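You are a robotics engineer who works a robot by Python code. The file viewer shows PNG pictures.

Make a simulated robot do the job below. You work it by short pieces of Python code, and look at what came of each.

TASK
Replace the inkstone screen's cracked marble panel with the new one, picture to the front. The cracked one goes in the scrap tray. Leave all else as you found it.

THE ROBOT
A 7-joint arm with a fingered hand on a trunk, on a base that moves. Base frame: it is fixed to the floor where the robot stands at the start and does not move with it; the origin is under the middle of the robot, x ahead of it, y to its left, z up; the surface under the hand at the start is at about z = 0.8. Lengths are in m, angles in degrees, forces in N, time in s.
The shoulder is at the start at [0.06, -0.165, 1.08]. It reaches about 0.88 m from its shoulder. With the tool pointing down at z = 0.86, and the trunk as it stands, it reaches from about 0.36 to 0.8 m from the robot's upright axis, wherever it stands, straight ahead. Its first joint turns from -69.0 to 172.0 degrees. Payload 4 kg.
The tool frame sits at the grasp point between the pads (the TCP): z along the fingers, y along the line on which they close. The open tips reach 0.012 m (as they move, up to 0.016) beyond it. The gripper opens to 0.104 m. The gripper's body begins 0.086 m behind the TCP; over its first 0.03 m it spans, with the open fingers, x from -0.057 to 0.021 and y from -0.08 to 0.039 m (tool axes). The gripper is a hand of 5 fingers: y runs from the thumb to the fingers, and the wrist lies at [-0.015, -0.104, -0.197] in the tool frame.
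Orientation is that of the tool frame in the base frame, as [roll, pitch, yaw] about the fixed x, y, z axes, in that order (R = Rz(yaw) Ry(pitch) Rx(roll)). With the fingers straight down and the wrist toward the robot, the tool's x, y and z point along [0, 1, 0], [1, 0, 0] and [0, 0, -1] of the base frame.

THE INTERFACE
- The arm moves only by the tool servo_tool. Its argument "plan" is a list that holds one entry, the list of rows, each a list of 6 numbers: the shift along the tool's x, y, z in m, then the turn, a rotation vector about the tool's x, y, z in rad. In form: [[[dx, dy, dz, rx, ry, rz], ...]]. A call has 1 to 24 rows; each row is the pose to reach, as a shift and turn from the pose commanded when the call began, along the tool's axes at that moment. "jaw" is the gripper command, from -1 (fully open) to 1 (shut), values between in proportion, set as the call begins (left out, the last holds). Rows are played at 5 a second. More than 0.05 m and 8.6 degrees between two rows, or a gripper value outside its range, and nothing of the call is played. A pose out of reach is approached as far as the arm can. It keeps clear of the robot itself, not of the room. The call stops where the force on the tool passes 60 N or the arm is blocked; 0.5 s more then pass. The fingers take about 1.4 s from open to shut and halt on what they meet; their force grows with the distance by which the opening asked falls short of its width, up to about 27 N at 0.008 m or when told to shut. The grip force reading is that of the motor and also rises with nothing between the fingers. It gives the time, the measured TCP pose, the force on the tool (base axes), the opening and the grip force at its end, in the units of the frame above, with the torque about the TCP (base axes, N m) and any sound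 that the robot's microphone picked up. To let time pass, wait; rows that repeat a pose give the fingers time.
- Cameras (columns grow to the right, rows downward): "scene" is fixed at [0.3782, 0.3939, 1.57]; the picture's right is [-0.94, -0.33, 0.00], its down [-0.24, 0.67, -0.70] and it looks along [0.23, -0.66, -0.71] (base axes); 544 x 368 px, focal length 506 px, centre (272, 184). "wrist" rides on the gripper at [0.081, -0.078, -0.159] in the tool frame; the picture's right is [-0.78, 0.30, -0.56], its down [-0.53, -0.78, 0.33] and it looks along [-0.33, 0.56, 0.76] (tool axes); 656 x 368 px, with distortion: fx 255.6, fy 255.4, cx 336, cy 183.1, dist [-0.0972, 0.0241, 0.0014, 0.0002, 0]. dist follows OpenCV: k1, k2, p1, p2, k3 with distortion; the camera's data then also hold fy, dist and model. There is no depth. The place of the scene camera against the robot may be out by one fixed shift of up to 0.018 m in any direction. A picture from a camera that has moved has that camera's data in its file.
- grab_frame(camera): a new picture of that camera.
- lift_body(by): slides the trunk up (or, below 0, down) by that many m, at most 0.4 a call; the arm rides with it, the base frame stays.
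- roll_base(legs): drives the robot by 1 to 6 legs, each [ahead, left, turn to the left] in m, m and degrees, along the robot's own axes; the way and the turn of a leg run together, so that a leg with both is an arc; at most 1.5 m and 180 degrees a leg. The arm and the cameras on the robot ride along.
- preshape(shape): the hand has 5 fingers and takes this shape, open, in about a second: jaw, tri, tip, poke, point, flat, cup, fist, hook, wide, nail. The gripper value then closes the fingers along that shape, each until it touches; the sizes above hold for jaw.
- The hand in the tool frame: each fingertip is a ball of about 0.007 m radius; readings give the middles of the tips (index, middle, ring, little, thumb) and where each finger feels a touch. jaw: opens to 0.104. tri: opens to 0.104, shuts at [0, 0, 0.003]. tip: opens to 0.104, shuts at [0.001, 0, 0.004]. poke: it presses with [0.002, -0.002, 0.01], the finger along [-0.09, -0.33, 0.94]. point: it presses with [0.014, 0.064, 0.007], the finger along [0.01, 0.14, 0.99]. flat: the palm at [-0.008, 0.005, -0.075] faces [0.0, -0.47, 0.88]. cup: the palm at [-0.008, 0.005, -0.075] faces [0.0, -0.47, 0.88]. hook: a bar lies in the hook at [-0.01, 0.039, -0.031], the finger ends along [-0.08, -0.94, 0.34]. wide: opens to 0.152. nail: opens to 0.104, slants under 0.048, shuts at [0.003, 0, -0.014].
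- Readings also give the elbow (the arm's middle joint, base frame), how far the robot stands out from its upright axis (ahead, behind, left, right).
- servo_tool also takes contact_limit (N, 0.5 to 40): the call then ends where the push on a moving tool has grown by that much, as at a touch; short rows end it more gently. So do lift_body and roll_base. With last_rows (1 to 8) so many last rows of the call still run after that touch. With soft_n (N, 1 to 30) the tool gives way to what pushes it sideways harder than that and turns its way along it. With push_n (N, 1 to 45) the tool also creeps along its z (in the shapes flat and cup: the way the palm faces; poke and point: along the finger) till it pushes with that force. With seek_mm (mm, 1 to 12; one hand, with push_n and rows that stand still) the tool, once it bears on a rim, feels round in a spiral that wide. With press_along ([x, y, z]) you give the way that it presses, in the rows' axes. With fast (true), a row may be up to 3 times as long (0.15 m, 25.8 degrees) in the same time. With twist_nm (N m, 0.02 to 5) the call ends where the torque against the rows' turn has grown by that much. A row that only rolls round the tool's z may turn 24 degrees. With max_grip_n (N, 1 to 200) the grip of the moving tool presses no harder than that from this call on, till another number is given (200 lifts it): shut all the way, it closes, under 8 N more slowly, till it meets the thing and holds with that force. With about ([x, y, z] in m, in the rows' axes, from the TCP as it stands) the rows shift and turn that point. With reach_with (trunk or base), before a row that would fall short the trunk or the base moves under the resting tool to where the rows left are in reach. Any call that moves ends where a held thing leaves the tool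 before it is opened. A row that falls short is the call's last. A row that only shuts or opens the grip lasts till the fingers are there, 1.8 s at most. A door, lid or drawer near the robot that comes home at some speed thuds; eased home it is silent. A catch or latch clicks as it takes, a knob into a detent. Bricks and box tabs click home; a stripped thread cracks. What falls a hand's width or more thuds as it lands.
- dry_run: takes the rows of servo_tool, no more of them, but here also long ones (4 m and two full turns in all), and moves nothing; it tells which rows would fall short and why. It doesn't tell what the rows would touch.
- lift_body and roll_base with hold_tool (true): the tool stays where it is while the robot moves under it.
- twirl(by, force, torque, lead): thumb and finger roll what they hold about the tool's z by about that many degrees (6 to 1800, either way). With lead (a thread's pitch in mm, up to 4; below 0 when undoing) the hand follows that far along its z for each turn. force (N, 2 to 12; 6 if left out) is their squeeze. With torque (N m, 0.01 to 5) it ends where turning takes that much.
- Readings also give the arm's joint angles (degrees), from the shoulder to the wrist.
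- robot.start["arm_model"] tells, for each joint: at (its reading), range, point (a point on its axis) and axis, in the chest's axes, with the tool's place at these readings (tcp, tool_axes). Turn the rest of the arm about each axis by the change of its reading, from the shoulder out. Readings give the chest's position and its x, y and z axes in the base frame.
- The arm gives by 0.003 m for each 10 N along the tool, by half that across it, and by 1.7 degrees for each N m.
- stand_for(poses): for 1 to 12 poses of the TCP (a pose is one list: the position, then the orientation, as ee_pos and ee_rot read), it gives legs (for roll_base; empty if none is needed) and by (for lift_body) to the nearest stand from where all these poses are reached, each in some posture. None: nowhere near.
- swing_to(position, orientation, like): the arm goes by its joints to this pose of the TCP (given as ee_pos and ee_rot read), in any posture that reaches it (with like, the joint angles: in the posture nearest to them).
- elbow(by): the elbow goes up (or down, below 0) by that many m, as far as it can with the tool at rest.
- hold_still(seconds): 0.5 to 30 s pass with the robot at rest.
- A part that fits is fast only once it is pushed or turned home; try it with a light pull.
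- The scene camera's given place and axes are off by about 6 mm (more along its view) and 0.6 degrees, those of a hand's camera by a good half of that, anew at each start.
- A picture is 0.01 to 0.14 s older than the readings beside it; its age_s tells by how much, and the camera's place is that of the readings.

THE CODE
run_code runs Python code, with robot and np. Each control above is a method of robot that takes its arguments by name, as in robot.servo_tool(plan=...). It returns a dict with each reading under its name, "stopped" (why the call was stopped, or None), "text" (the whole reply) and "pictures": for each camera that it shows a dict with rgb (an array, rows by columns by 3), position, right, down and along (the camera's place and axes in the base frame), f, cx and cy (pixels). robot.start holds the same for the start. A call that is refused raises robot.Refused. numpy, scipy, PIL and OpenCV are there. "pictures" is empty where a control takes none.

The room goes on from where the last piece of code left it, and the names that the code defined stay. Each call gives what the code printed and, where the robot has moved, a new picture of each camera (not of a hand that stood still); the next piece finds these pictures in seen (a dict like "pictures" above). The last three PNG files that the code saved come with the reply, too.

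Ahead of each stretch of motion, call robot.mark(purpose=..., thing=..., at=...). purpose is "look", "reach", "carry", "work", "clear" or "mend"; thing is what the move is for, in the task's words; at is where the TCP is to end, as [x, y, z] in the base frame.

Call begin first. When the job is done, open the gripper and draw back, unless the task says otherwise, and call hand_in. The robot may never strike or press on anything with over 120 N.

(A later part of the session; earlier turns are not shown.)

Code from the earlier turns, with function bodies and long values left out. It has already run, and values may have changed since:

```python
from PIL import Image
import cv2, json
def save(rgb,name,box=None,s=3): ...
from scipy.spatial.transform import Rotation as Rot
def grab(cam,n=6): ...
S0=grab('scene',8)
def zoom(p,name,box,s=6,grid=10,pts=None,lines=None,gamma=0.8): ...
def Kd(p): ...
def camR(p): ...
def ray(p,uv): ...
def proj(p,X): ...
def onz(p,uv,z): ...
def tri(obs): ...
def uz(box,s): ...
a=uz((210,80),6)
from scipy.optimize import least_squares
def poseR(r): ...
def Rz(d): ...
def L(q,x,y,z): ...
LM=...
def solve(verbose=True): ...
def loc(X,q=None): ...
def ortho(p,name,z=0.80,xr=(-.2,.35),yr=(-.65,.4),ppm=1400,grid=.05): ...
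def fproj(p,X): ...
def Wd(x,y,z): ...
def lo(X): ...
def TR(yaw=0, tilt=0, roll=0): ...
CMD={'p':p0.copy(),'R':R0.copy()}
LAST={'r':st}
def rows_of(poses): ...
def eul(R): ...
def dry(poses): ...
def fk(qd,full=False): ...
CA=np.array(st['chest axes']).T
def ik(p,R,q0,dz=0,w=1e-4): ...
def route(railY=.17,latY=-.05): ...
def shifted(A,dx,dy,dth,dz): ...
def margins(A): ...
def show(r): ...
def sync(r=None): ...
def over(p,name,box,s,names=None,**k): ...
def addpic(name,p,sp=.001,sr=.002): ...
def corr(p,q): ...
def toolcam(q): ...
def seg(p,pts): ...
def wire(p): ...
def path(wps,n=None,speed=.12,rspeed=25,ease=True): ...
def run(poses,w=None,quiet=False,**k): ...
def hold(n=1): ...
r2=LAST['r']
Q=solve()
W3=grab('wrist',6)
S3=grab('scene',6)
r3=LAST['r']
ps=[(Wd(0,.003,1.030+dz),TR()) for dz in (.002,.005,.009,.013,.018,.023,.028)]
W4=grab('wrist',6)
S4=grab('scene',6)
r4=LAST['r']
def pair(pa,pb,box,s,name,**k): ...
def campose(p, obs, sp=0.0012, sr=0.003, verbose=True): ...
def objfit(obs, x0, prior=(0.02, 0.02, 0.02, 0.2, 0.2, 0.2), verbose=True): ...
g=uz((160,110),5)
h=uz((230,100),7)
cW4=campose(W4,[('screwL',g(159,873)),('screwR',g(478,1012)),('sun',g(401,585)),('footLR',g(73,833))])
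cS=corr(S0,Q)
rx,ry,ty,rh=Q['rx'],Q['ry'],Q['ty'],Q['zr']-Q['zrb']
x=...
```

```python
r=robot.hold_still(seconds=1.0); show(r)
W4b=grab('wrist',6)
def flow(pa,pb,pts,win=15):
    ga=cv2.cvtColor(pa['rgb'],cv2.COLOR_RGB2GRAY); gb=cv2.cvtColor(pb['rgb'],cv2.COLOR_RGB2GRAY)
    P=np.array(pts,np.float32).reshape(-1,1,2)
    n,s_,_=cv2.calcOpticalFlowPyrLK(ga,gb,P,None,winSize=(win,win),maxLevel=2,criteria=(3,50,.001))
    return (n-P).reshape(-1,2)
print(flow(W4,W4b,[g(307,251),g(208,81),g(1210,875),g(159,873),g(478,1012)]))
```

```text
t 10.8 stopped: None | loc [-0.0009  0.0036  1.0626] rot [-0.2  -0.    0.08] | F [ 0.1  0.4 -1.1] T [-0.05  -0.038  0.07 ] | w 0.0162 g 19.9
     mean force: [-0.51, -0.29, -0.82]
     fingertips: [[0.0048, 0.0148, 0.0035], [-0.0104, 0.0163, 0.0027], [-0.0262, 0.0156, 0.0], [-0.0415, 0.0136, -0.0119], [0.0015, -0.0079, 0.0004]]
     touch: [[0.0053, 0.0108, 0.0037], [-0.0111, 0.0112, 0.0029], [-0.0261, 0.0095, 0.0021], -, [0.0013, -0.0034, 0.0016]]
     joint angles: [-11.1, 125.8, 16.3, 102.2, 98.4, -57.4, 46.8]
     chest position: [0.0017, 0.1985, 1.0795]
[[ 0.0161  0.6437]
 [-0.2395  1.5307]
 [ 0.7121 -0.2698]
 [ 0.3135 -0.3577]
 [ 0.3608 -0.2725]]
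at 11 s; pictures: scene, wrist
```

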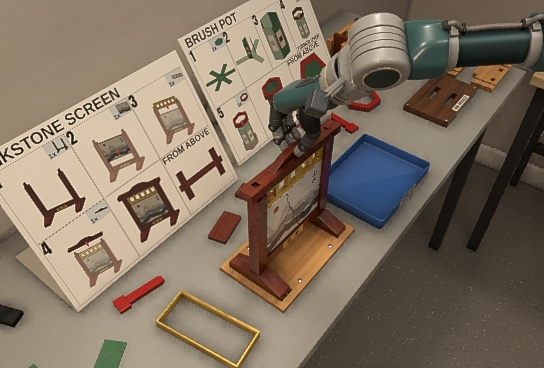

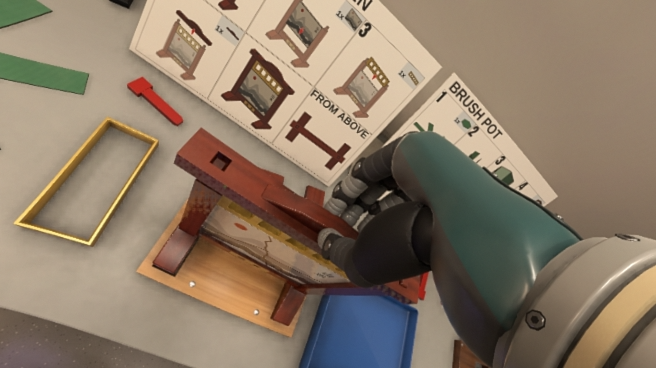

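```python
def fkw(r):
    p,R=fk(r['joint angles']); return CA@p, CA@R
for rr in (r2,r3,r4,LAST['r']): print(lo(rr['ee_pos']), lo(fkw(rr)[0]+[0.0017,0.1985,1.0795]), Rot.from_matrix(TR().T@fkw(rr)[1]).as_rotvec(degrees=True).round(2))
robot.mark(purpose='mend',thing="the screen's top rail",at=list(map(float,Wd(0.001,.003,1.027))))
ps=path([(Wd(0.0005,.003,1.047),TR(roll=-2.5))],n=4)
r=run(ps,contact_limit=4)
```

```text
[-0.0013  0.0026  1.0691] [-0.0032  0.0085  1.0704] [-0.15 -0.24 -0.02]
[-0.0003  0.0033  1.0311] [-0.0034  0.0086  1.0326] [-0.15 -0.21 -0.14]
[-0.0011  0.0036  1.0618] [-0.0038  0.0095  1.0637] [-0.26 -0.23 -0.05]
[-0.0009  0.0036  1.0626] [-0.0035  0.0088  1.063 ] [-0.18 -0.26 -0.11]
t 12.2 stopped: stopped in row 4: the force on the tool changed by as much as was asked; the commanded pose now lies on the row's line, as far along as the tool got | loc [-0.0006  0.0023  1.0573] rot [-1.8  -0.3  -0.11] | F [-0.1  1.3 -2. ] T [-0.038 -0.013  0.06 ] | w 0.0161 g 20.1
     fingertips: [[0.0048, 0.0148, 0.0035], [-0.0112, 0.0149, 0.0039], [-0.0262, 0.0156, 0.0], [-0.0415, 0.0136, -0.0119], [0.0015, -0.0079, 0.0004]]
     touch: [[0.0049, 0.011, 0.0029], [-0.0104, 0.0105, 0.0035], [-0.0257, 0.0095, 0.0021], -, [0.0009, -0.0031, 0.0013]]
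     joint angles: [-11.6, 126.8, 16.1, 102.6, 97.2, -57.4, 47.7]
     joints allow a turn about the tool's z of: [110.0, -130.0]
     chest position: [0.0021, 0.1987, 1.0794]
     stopped in row 4: the force on the tool changed by as much as was asked; the commanded pose now lies on the row's line, as far along as the tool got
     cmd [-0.0006  0.0023  1.0573]
at 12 s; pictures: scene, wrist
```

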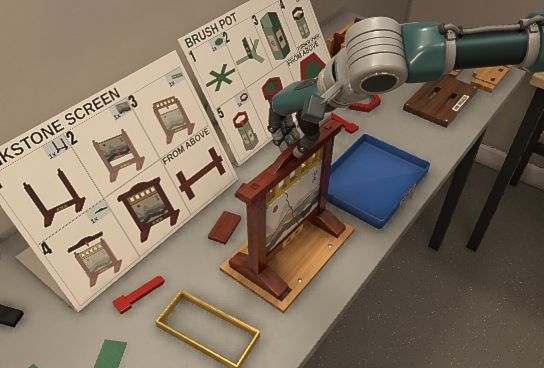

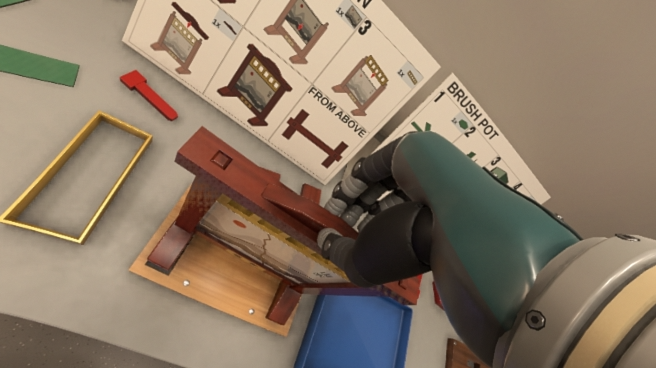

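```python
W5=grab('wrist',6); S5=grab('scene',6); r5=LAST['r']
pair(S3,S5,(230,100,350,220),7,'a.png',grid=10)
zoom(W5,'c.png',(160,110,450,320),s=5)
print(lo(fkw(r5)[0]+[0.0017,0.1985,1.0795]), Rot.from_matrix(TR().T@fkw(r5)[1]).as_rotvec(degrees=True).round(2))
```

```text
[-0.0027  0.0083  1.0607] [-0.43 -1.93  0.08]
at 12 s; pictures: a.png, c.png
```

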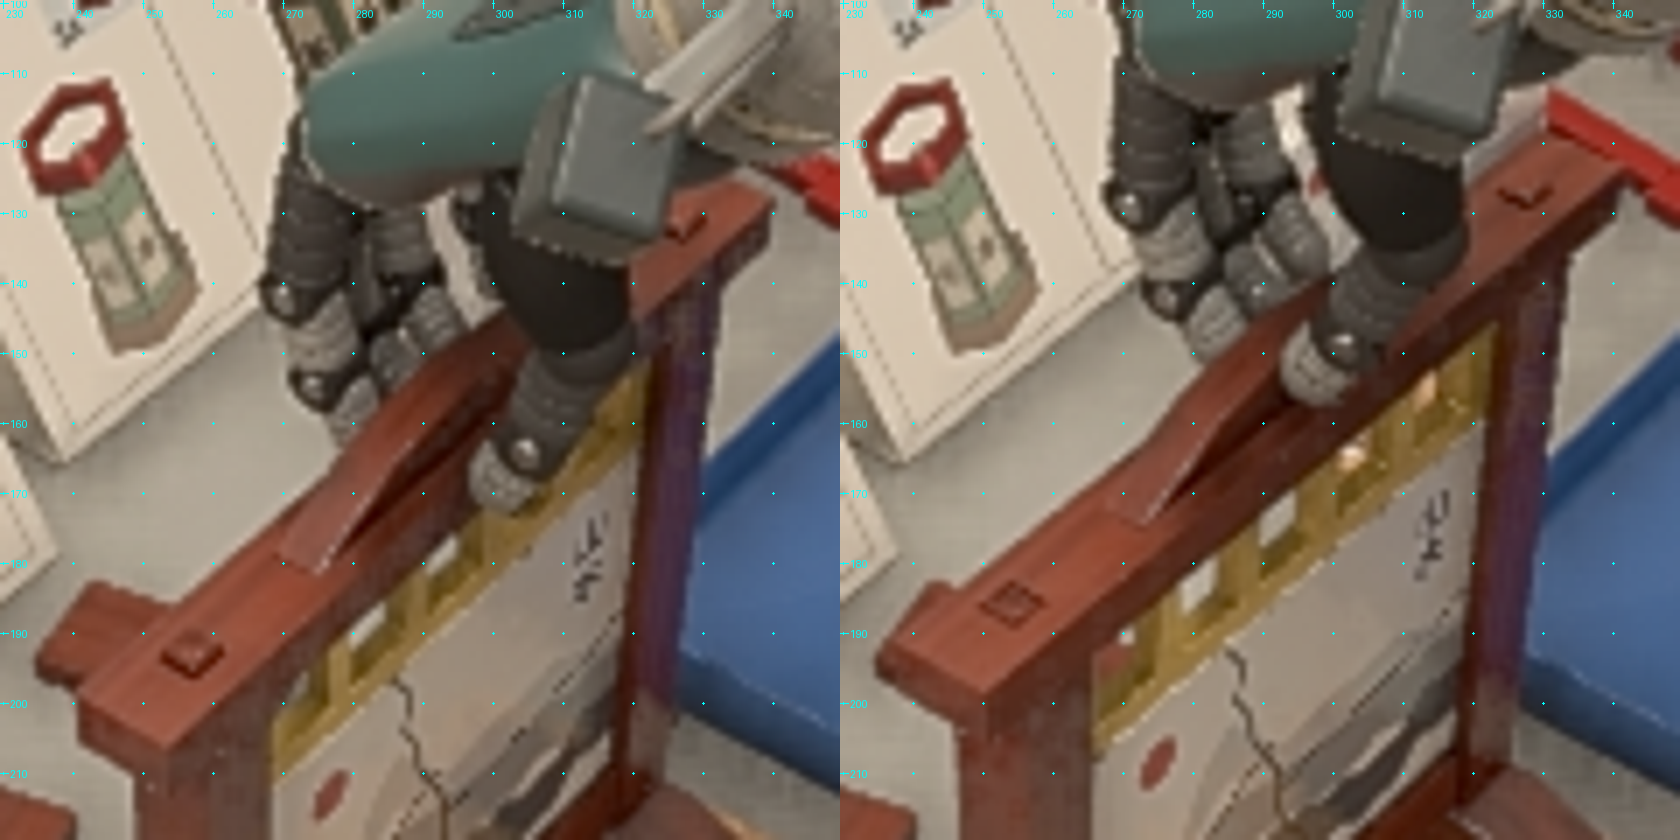

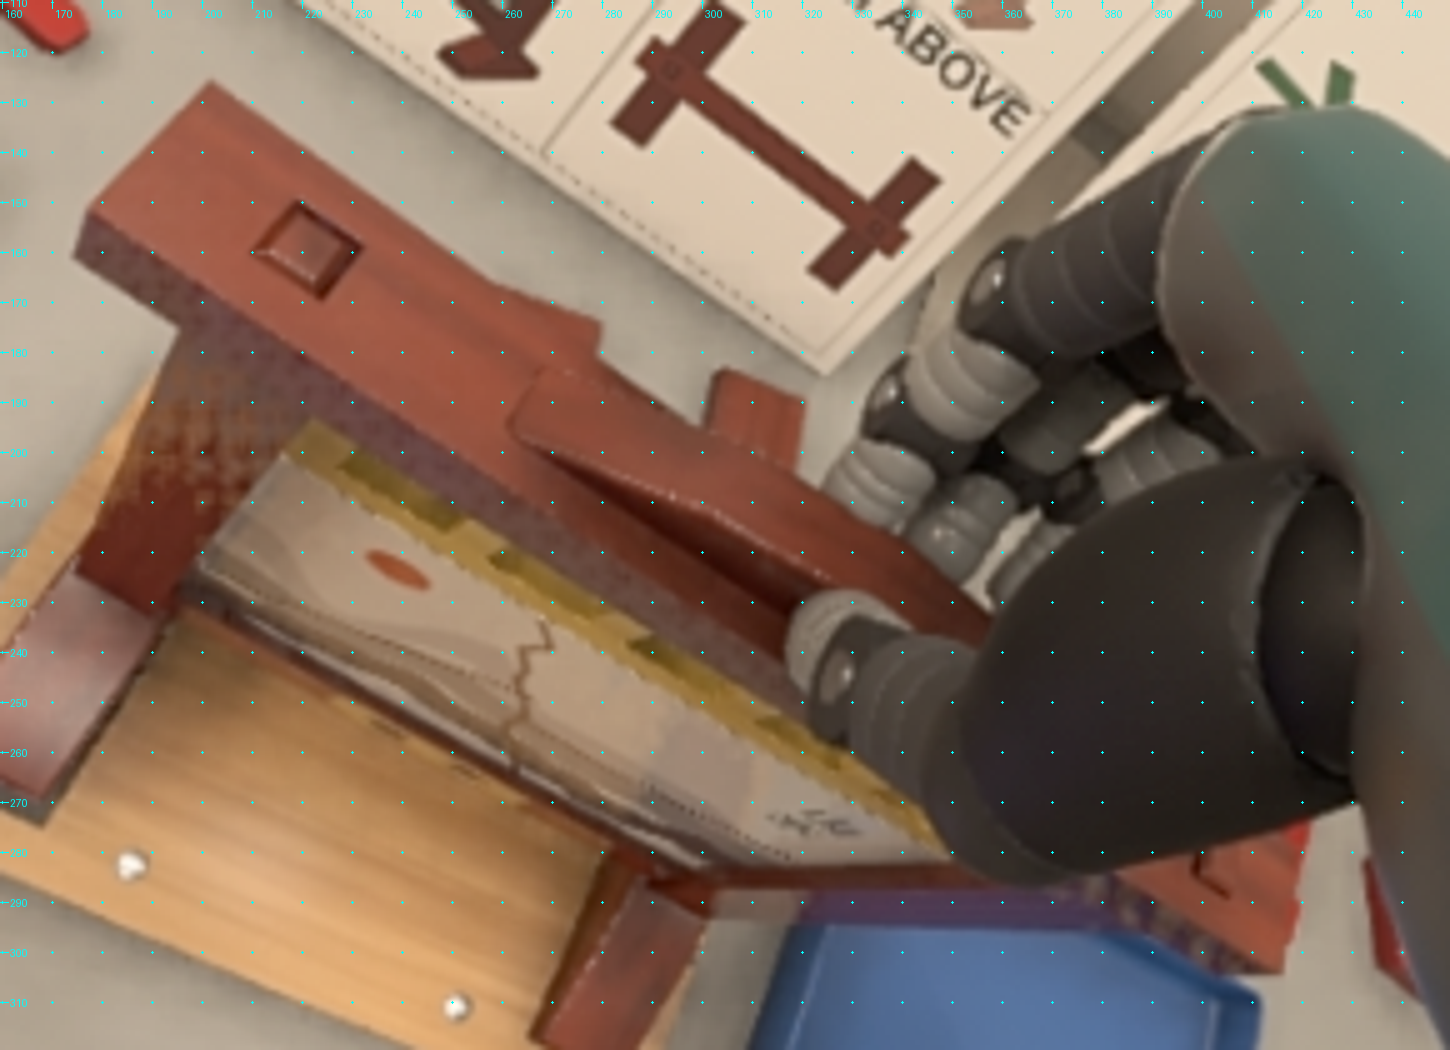

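```python
def multi(ps,box,s,name,**k):
    ims=[]
    for p in ps: zoom(p,'_1.png',box,s=s,**k); ims.append(Image.open('_1.png').copy())
    import os; os.remove('_1.png')
    im=Image.new('RGB',(sum(i.width for i in ims),ims[0].height)); x=0
    for i in ims: im.paste(i,(x,0)); x+=i.width
    im.save(name)
multi([S3,S4,S5],(215,170,360,315),4.5,'a.png')
multi([W3,W4,W5],(125,190,325,345),3.3,'b.png')
P_=[a(403,801),a(625,595),a(430,1326),a(492,1259),a(765,947),a(540,1203),a(721,996),a(60,1124),a(125,1115)]
for S in (S3,S4,S5): print(flow(S0,S,P_,9).round(1).tolist())
```

```text
[[0.10000000149011612, -0.10000000149011612], [-0.20000000298023224, -0.10000000149011612], [0.0, 0.10000000149011612], [0.4000000059604645, -0.20000000298023224], [0.10000000149011612, 0.10000000149011612], [20.200000762939453, -20.600000381469727], [0.0, -0.20000000298023224], [0.0, 0.0], [0.0, 0.0]]
[[-0.8999999761581421, -3.9000000953674316], [-0.20000000298023224, -3.0999999046325684], [-0.10000000149011612, 0.4000000059604645], [1.2000000476837158, -0.6000000238418579], [0.10000000149011612, 0.20000000298023224], [18.600000381469727, -18.299999237060547], [0.10000000149011612, -0.20000000298023224], [0.0, -0.0], [-1.7999999523162842, -1.5]]
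[[-1.600000023841858, -4.599999904632568], [-0.20000000298023224, -3.299999952316284], [0.0, 0.20000000298023224], [0.699999988079071, -0.30000001192092896], [0.10000000149011612, 0.20000000298023224], [17.600000381469727, -17.5], [0.10000000149011612, -0.10000000149011612], [0.0, -0.0], [-2.4000000953674316, -2.200000047683716]]
at 12 s; pictures: a.png, b.png
```

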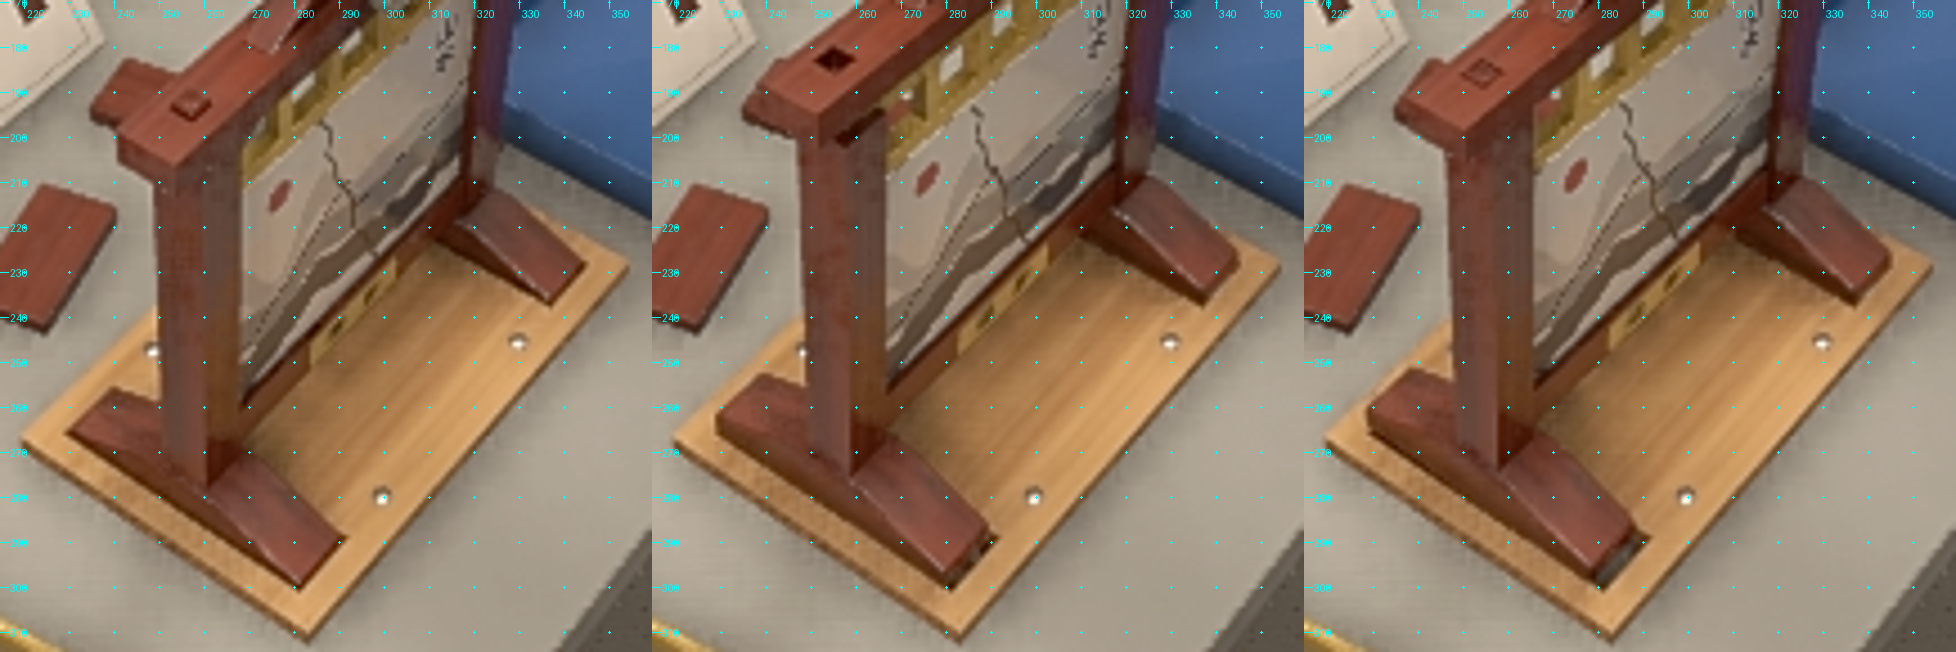

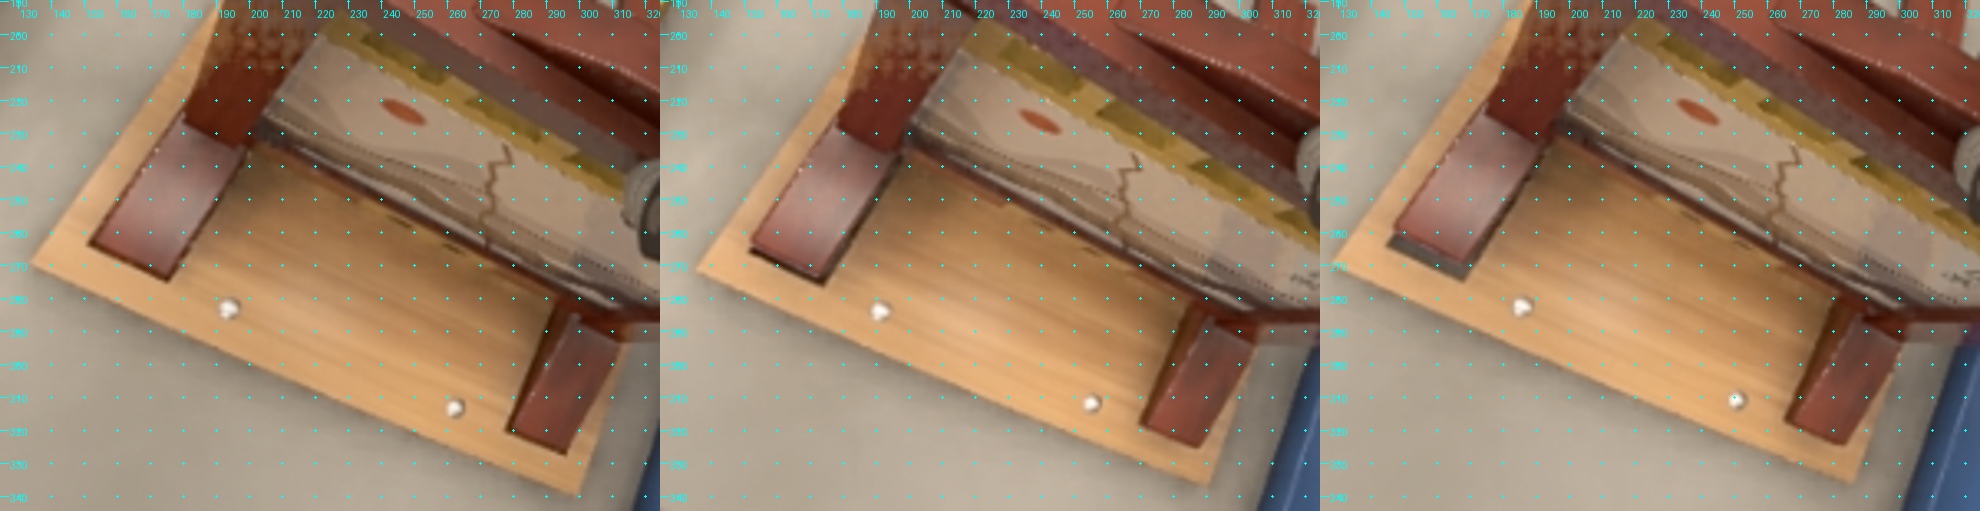

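```python
zoom(W3,'a.png',(125,205,325,345),s=8)
zoom(W5,'b.png',(120,200,320,340),s=8)
multi([S3,S5],(215,195,360,315),6.5,'c.png')
```

```text
at 12 s; pictures: a.png, b.png, c.png
```

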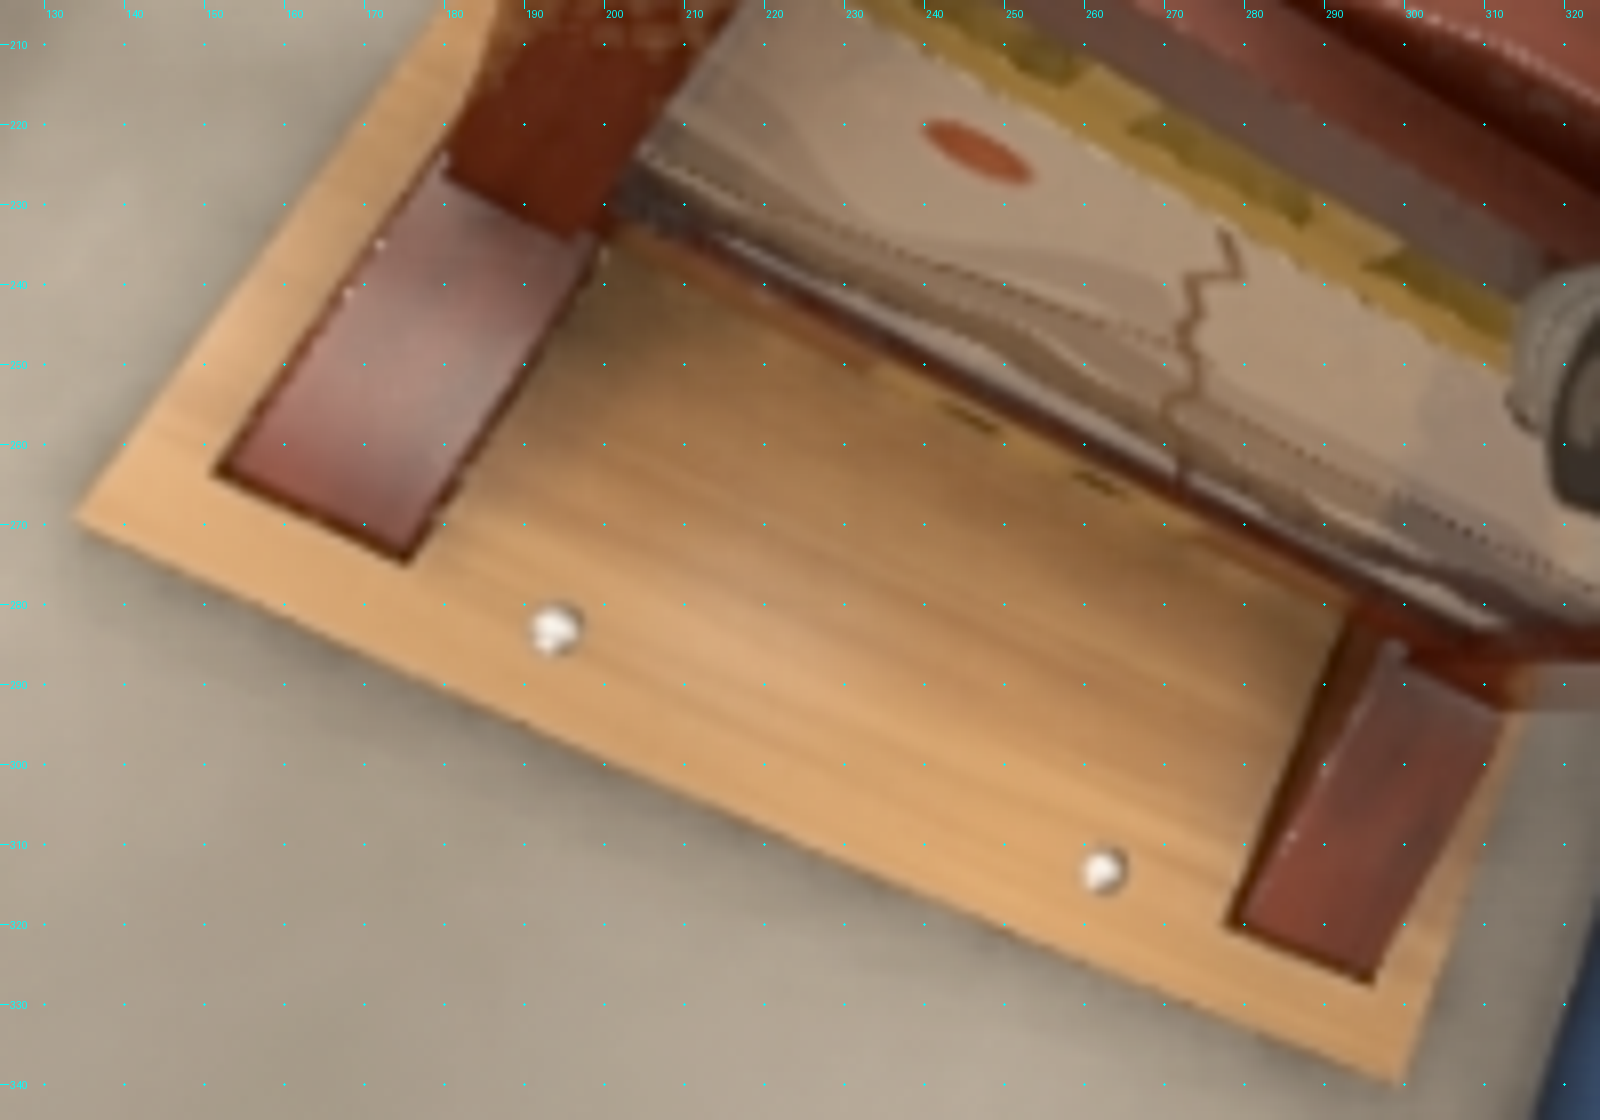

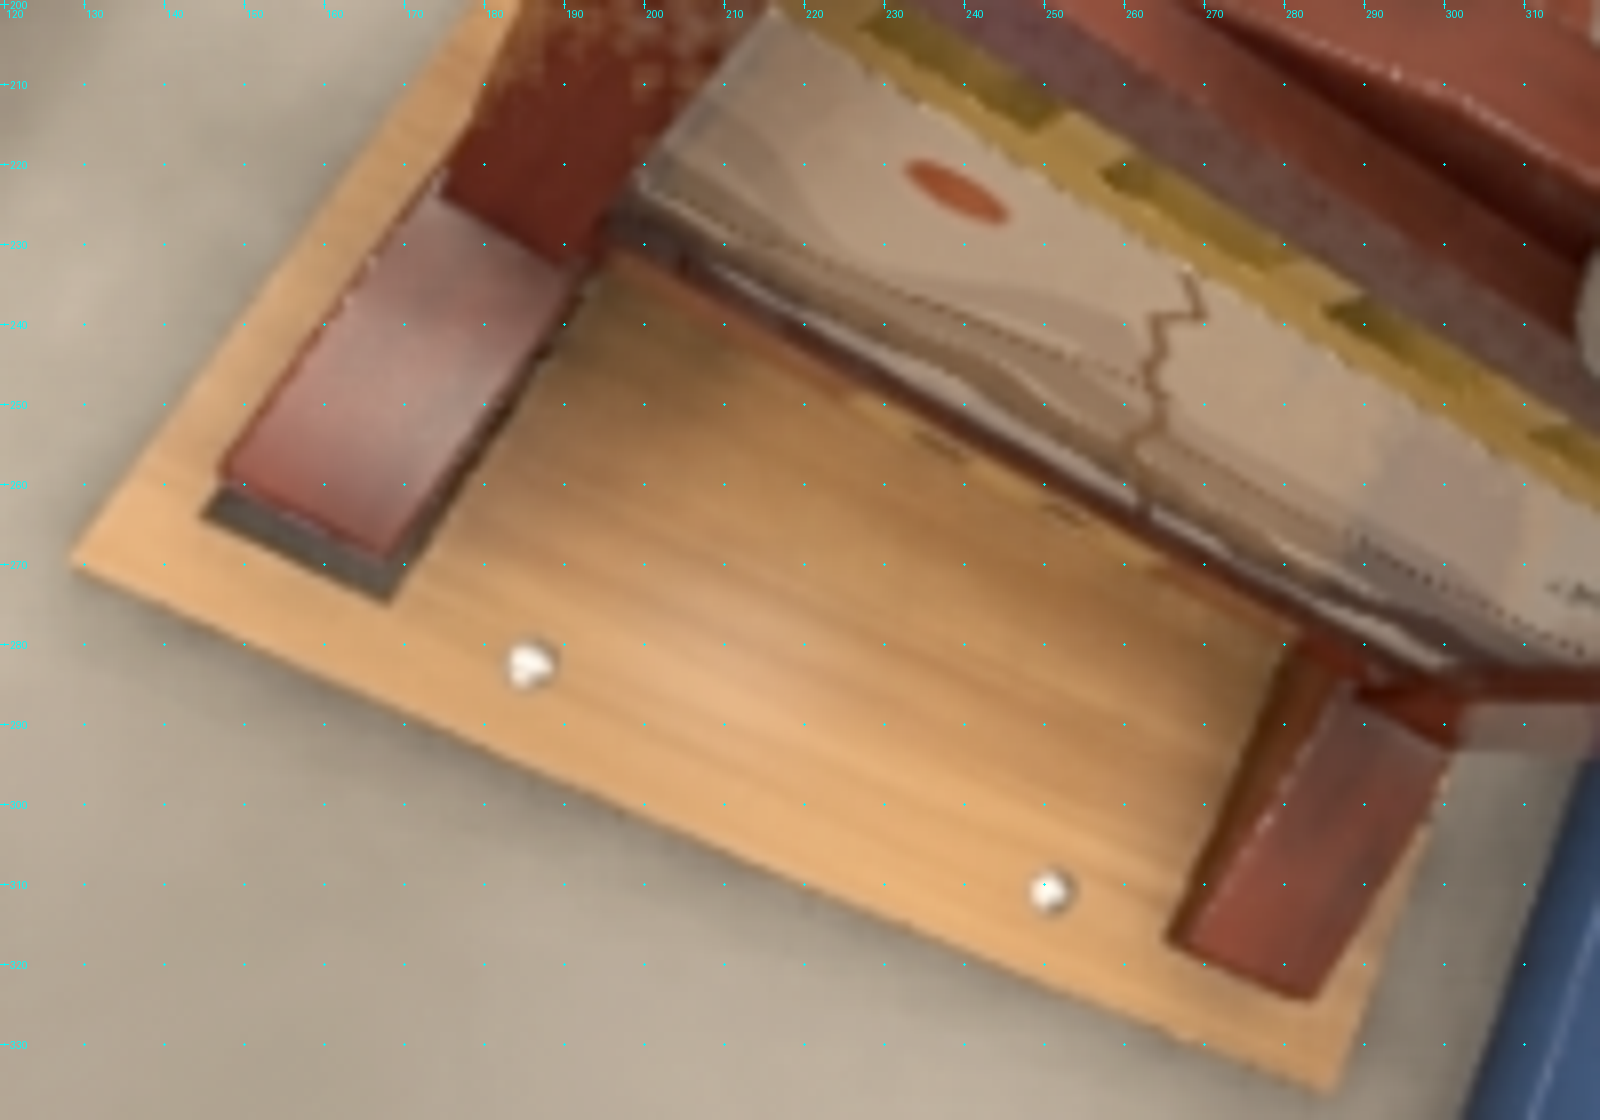

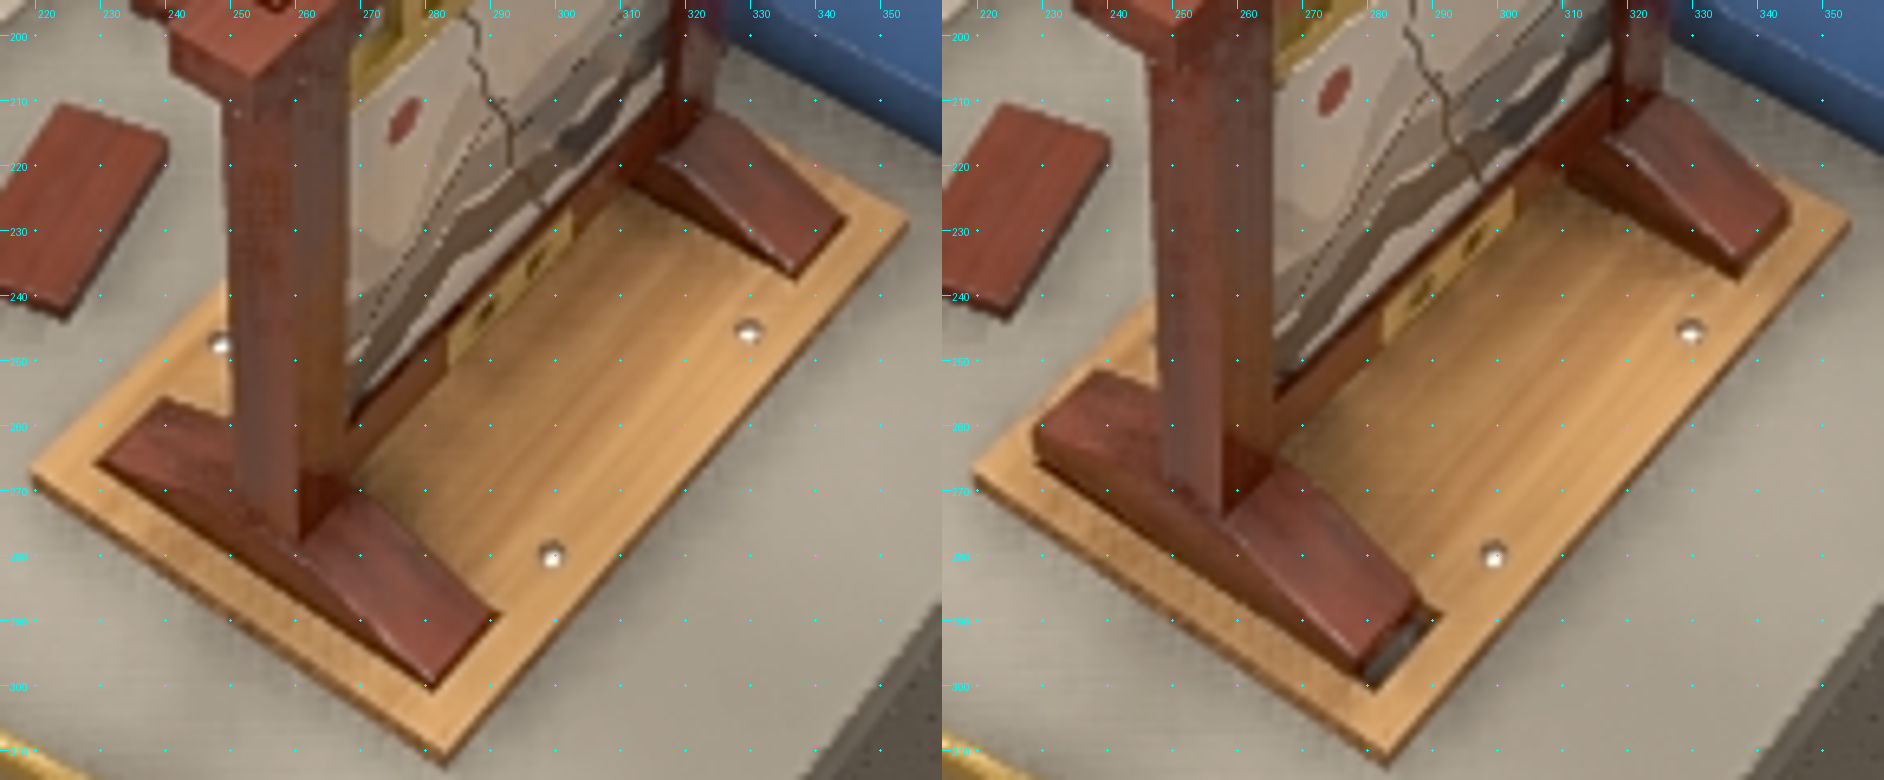

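```python
w3=uz((125,205),8); w5=uz((120,200),8); s3=uz((215,195),6.5)
cW3=campose(W3,[('screwL',w3(555,629)),('screwR',w3(1102,870)),('boardFL',w3(71,518)),('boardFR',w3(1401,1086)),('sun',w3(977,152)),('railLB',g(212,58)),('railLF',g(86,204))])
cW5=campose(W5,[('screwL',w5(531,664)),('screwR',w5(1050,891)),('boardFL',w5(66,562)),('boardFR',w5(1333,1095))],sp=.001,sr=.002)
fe={'tLo':((228,468),(224,470),(433,682),(416,658)),'tLi':((403,550),(384,556),(490,614),(476,592)),'tRi':((1243,921),(1188,944),(795,272),(798,256)),'tRo':((1372,972),(1312,1000),(842,218),(848,203)),
'sun':((977,152),(957,191),(403,119),(392,92)),'c1':((972,416),(940,443),(486,313),(480,289)),'c2':((1100,485),(1066,512),(535,263),(530,241)),'pL':((447,172),(441,196),(302,541),(282,517))}
FE={};ob=[]
for k,(A3,A5,B3,B5) in fe.items():
    X,e_=tri([(cW3,w3(*A3)),(cS,s3(*B3))]); m=loc(X); FE[k]=m; print(k,m,np.round(e_,4))
    m0=m-[0,0,.81]
    ob+=[(cW5,m0,np.array(w5(*A5))+proj(cW3,X)[0]-w3(*A3),.4),(cS,m0,np.array(s3(*B5))+proj(cS,X)[0]-s3(*B3),.4)]
for B3,B5 in [((102,456),(91,428)),((163,398),(155,370))]:
    m=loc(onz(cS,s3(*B3),.812)); print(m); ob.append((cS,m-[0,0,.81],s3(*B5),.4))
xf=objfit(ob,[0,0,.818,0,0,0])
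for nm,m in dict(LF=(-.058,.09,0),LB=(.058,.09,0),RF=(-.058,-.09,0),RB=(.058,-.09,0),top=(0,0,.22),tenL=(0,.0936,.224),tenR=(0,-.0936,.224)).items():
    print(nm,(xf[:3]-[0,0,.81]+Rot.from_rotvec(xf[3:]).as_matrix()@m-m).round(4))
r=robot.hold_still(seconds=1.0); show(r)
```

```text
cam shift [-0.0004  0.0005  0.0003 -0.0009  0.002   0.0006] res [ 0.   0.3  0.2  0.3  0.1  0.1 -0.4 -0.4  0.4  0.1 -0.   0.4 -0.3 -0.5]
cam shift [-0.0005 -0.0006 -0.0003 -0.0007  0.0006 -0.0003] res [-0.2  0.3  0.2  0.4  0.2 -0.2 -0.2 -0.3]
tLo [-0.0585  0.1032  0.8135] [0.0001 0.0001]
tLi [-0.058   0.0758  0.8125] [0.0004 0.0004]
tRi [-0.0581 -0.0769  0.8123] [0.0001 0.0001]
tRo [-0.0576 -0.1046  0.8111] [0.0003 0.0003]
sun [-0.0045  0.049   0.9533] [0.0003 0.0003]
c1 [-0.0078  0.0125  0.8418] [0.0002 0.0002]
c2 [-0.0078 -0.012   0.8404] [0.0002 0.0002]
pL [-0.0106  0.1002  0.8327] [0.0008 0.0008]
[0.0601 0.1015 0.812 ]
[0.0598 0.0753 0.812 ]
pos [0.0014 0.0009 0.8196] ± [0.0002 0.0002 0.0005] rot [-0.05  0.19 -1.75] ± [0.14 0.16 0.11] 
 res [-1.5  0.9 -0.8  0.6  0.7  0.6 -0.7  0.4  0.7  0.2 -0.8  0.8  0.7 -0.4 -0.9  0.8 -0.7 -0.4 -0.7 -0.7  1.1  0.7 -0.3  0.7 -0.2  1.3  0.3  0.4  0.7
 -1.   1.4 -0.9 -0.1 -0.7 -0.3 -0.1]
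LF [0.0042 0.0027 0.0097]
LB [ 0.0041 -0.0009  0.0093]
RF [-0.0013  0.0028  0.0099]
RB [-0.0014 -0.0008  0.0095]
top [0.0021 0.0011 0.0096]
tenL [0.005  0.0011 0.0095]
tenR [-0.0007  0.0012  0.0097]
t 13.2 stopped: None | loc [-0.0011  0.0023  1.0574] rot [-2.    0.2  -0.12] | F [ 1.4  0.5 -0.9] T [-0.016 -0.048  0.   ] | w 0.0158 g 20.3
     mean force: [1.25, 0.39, -0.56]
     fingertips: [[0.0048, 0.0148, 0.0035], [-0.0112, 0.0149, 0.0039], [-0.0273, 0.016, -0.0007], [-0.042, 0.0132, -0.0111], [0.0015, -0.0079, 0.0004]]
     touch: [[0.0061, 0.0116, 0.0028], [-0.0097, 0.0117, 0.0033], [-0.0263, 0.0099, 0.0022], -, [0.0006, -0.0027, 0.0014]]
     joint angles: [-11.9, 127.1, 16.2, 102.4, 97.6, -57.7, 47.4]
     chest position: [0.0021, 0.1984, 1.0795]
at 13 s; pictures: scene, wrist
```

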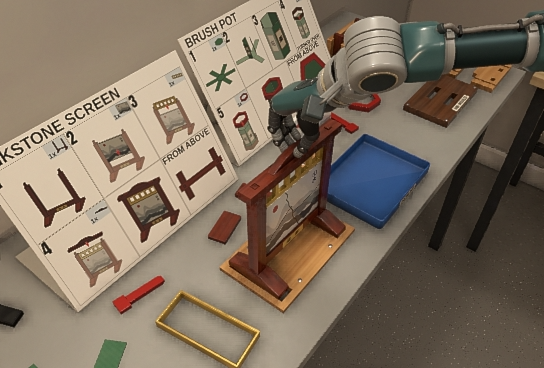

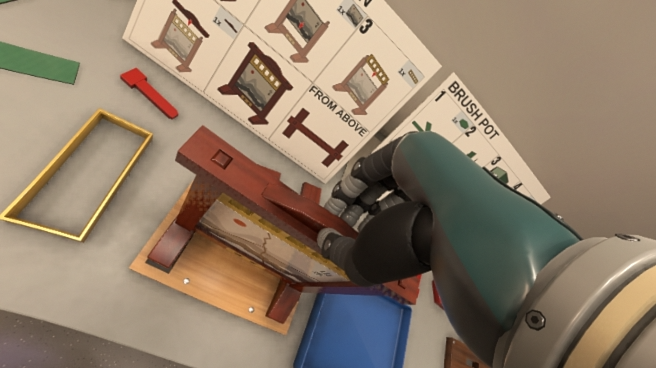

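```python
robot.mark(purpose='mend',thing="the screen's frame, back into its base",at=list(map(float,Wd(.006,.092,1.020))))
r=run(hold(2),w=.05)
r=robot.preshape(shape='tip'); show(r)
ps=path([(Wd(.004,.06,1.052),TR(yaw=-1)),(Wd(.006,.092,1.020),TR(yaw=-1.7))],speed=.10)
r=run(ps,w=.06)
```

```text
t 15.4 stopped: None | loc [-0.0001  0.0028  1.0602] rot [-2.    0.2  -0.12] | F [ 0.2  0.1 -0.3] T [-0.013  0.006  0.02 ] | w 0.0493 g 0.0
     mean force: [0.2, 0.1, -0.14]
     fingertips: [[0.0064, 0.0326, 0.0043], [-0.0109, 0.0321, 0.0041], [-0.0272, 0.0323, -0.0001], [-0.0436, 0.035, -0.0121], [-0.0004, -0.0325, 0.0033]]
     joint angles: [-12.0, 127.1, 16.3, 102.3, 97.7, -57.7, 47.4]
     joints allow a turn about the tool's z of: [110.0, -130.0]
     chest position: [0.0017, 0.1985, 1.0795]
     cmd [-0.0006  0.0023  1.0573]
t 16.3 stopped: None | loc [-0.0001  0.0028  1.0602] rot [-2.    0.2  -0.12] | F [ 0.4 -0.2  0.4] T [ 0.013 -0.006  0.03 ] | w 0.0975 g 0.1
     fingertips: [[-0.0001, 0.0569, 0.0025], [-0.0094, -0.0044, -0.0418], [-0.0253, -0.0081, -0.0503], [-0.0363, -0.0088, -0.0553], [0.0008, -0.0593, 0.0019]]
     joint angles: [-12.0, 127.1, 16.3, 102.4, 97.7, -57.7, 47.5]
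     chest position: [0.0017, 0.1985, 1.0795]
t 18.3 stopped: None | loc [0.0042 0.0928 1.0189] rot [-0.3   0.3  -1.52] | F [ 0.1  0.4 -0.1] T [-0.019 -0.006 -0.02 ] | w 0.06 g 0.0
     fingertips: [[0.0002, 0.0385, 0.0036], [-0.0084, -0.003, -0.0471], [-0.025, -0.0072, -0.0544], [-0.0363, -0.0083, -0.0611], [0.0001, -0.0384, 0.0034]]
     joint angles: [-25.1, 135.2, 24.7, 104.9, 93.2, -53.3, 65.4]
     joints allow a turn about the tool's z of: [90.0, -150.0]
     chest position: [0.0031, 0.1974, 1.0811]
     cmd [0.006 0.092 1.02 ]
at 18 s; pictures: scene, wrist
```

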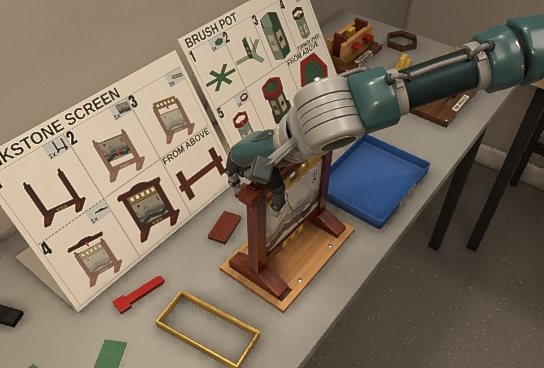

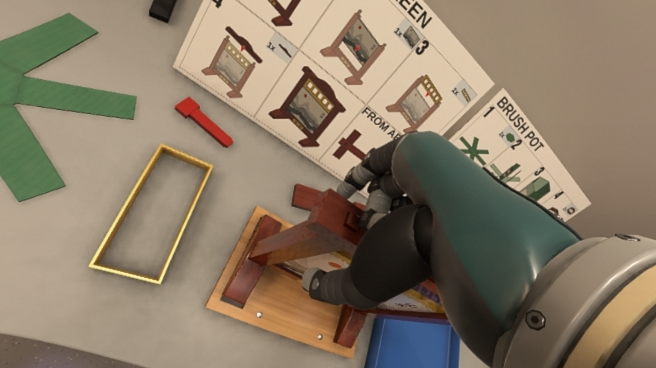

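```python
W6=grab('wrist',6); S6=grab('scene',6); r6=LAST['r']
zoom(W6,'a.png',(195,160,395,365),s=7)
multi([S5,S6],(215,150,360,315),6.5,'c.png')
```

```text
at 18 s; pictures: a.png, c.png
```

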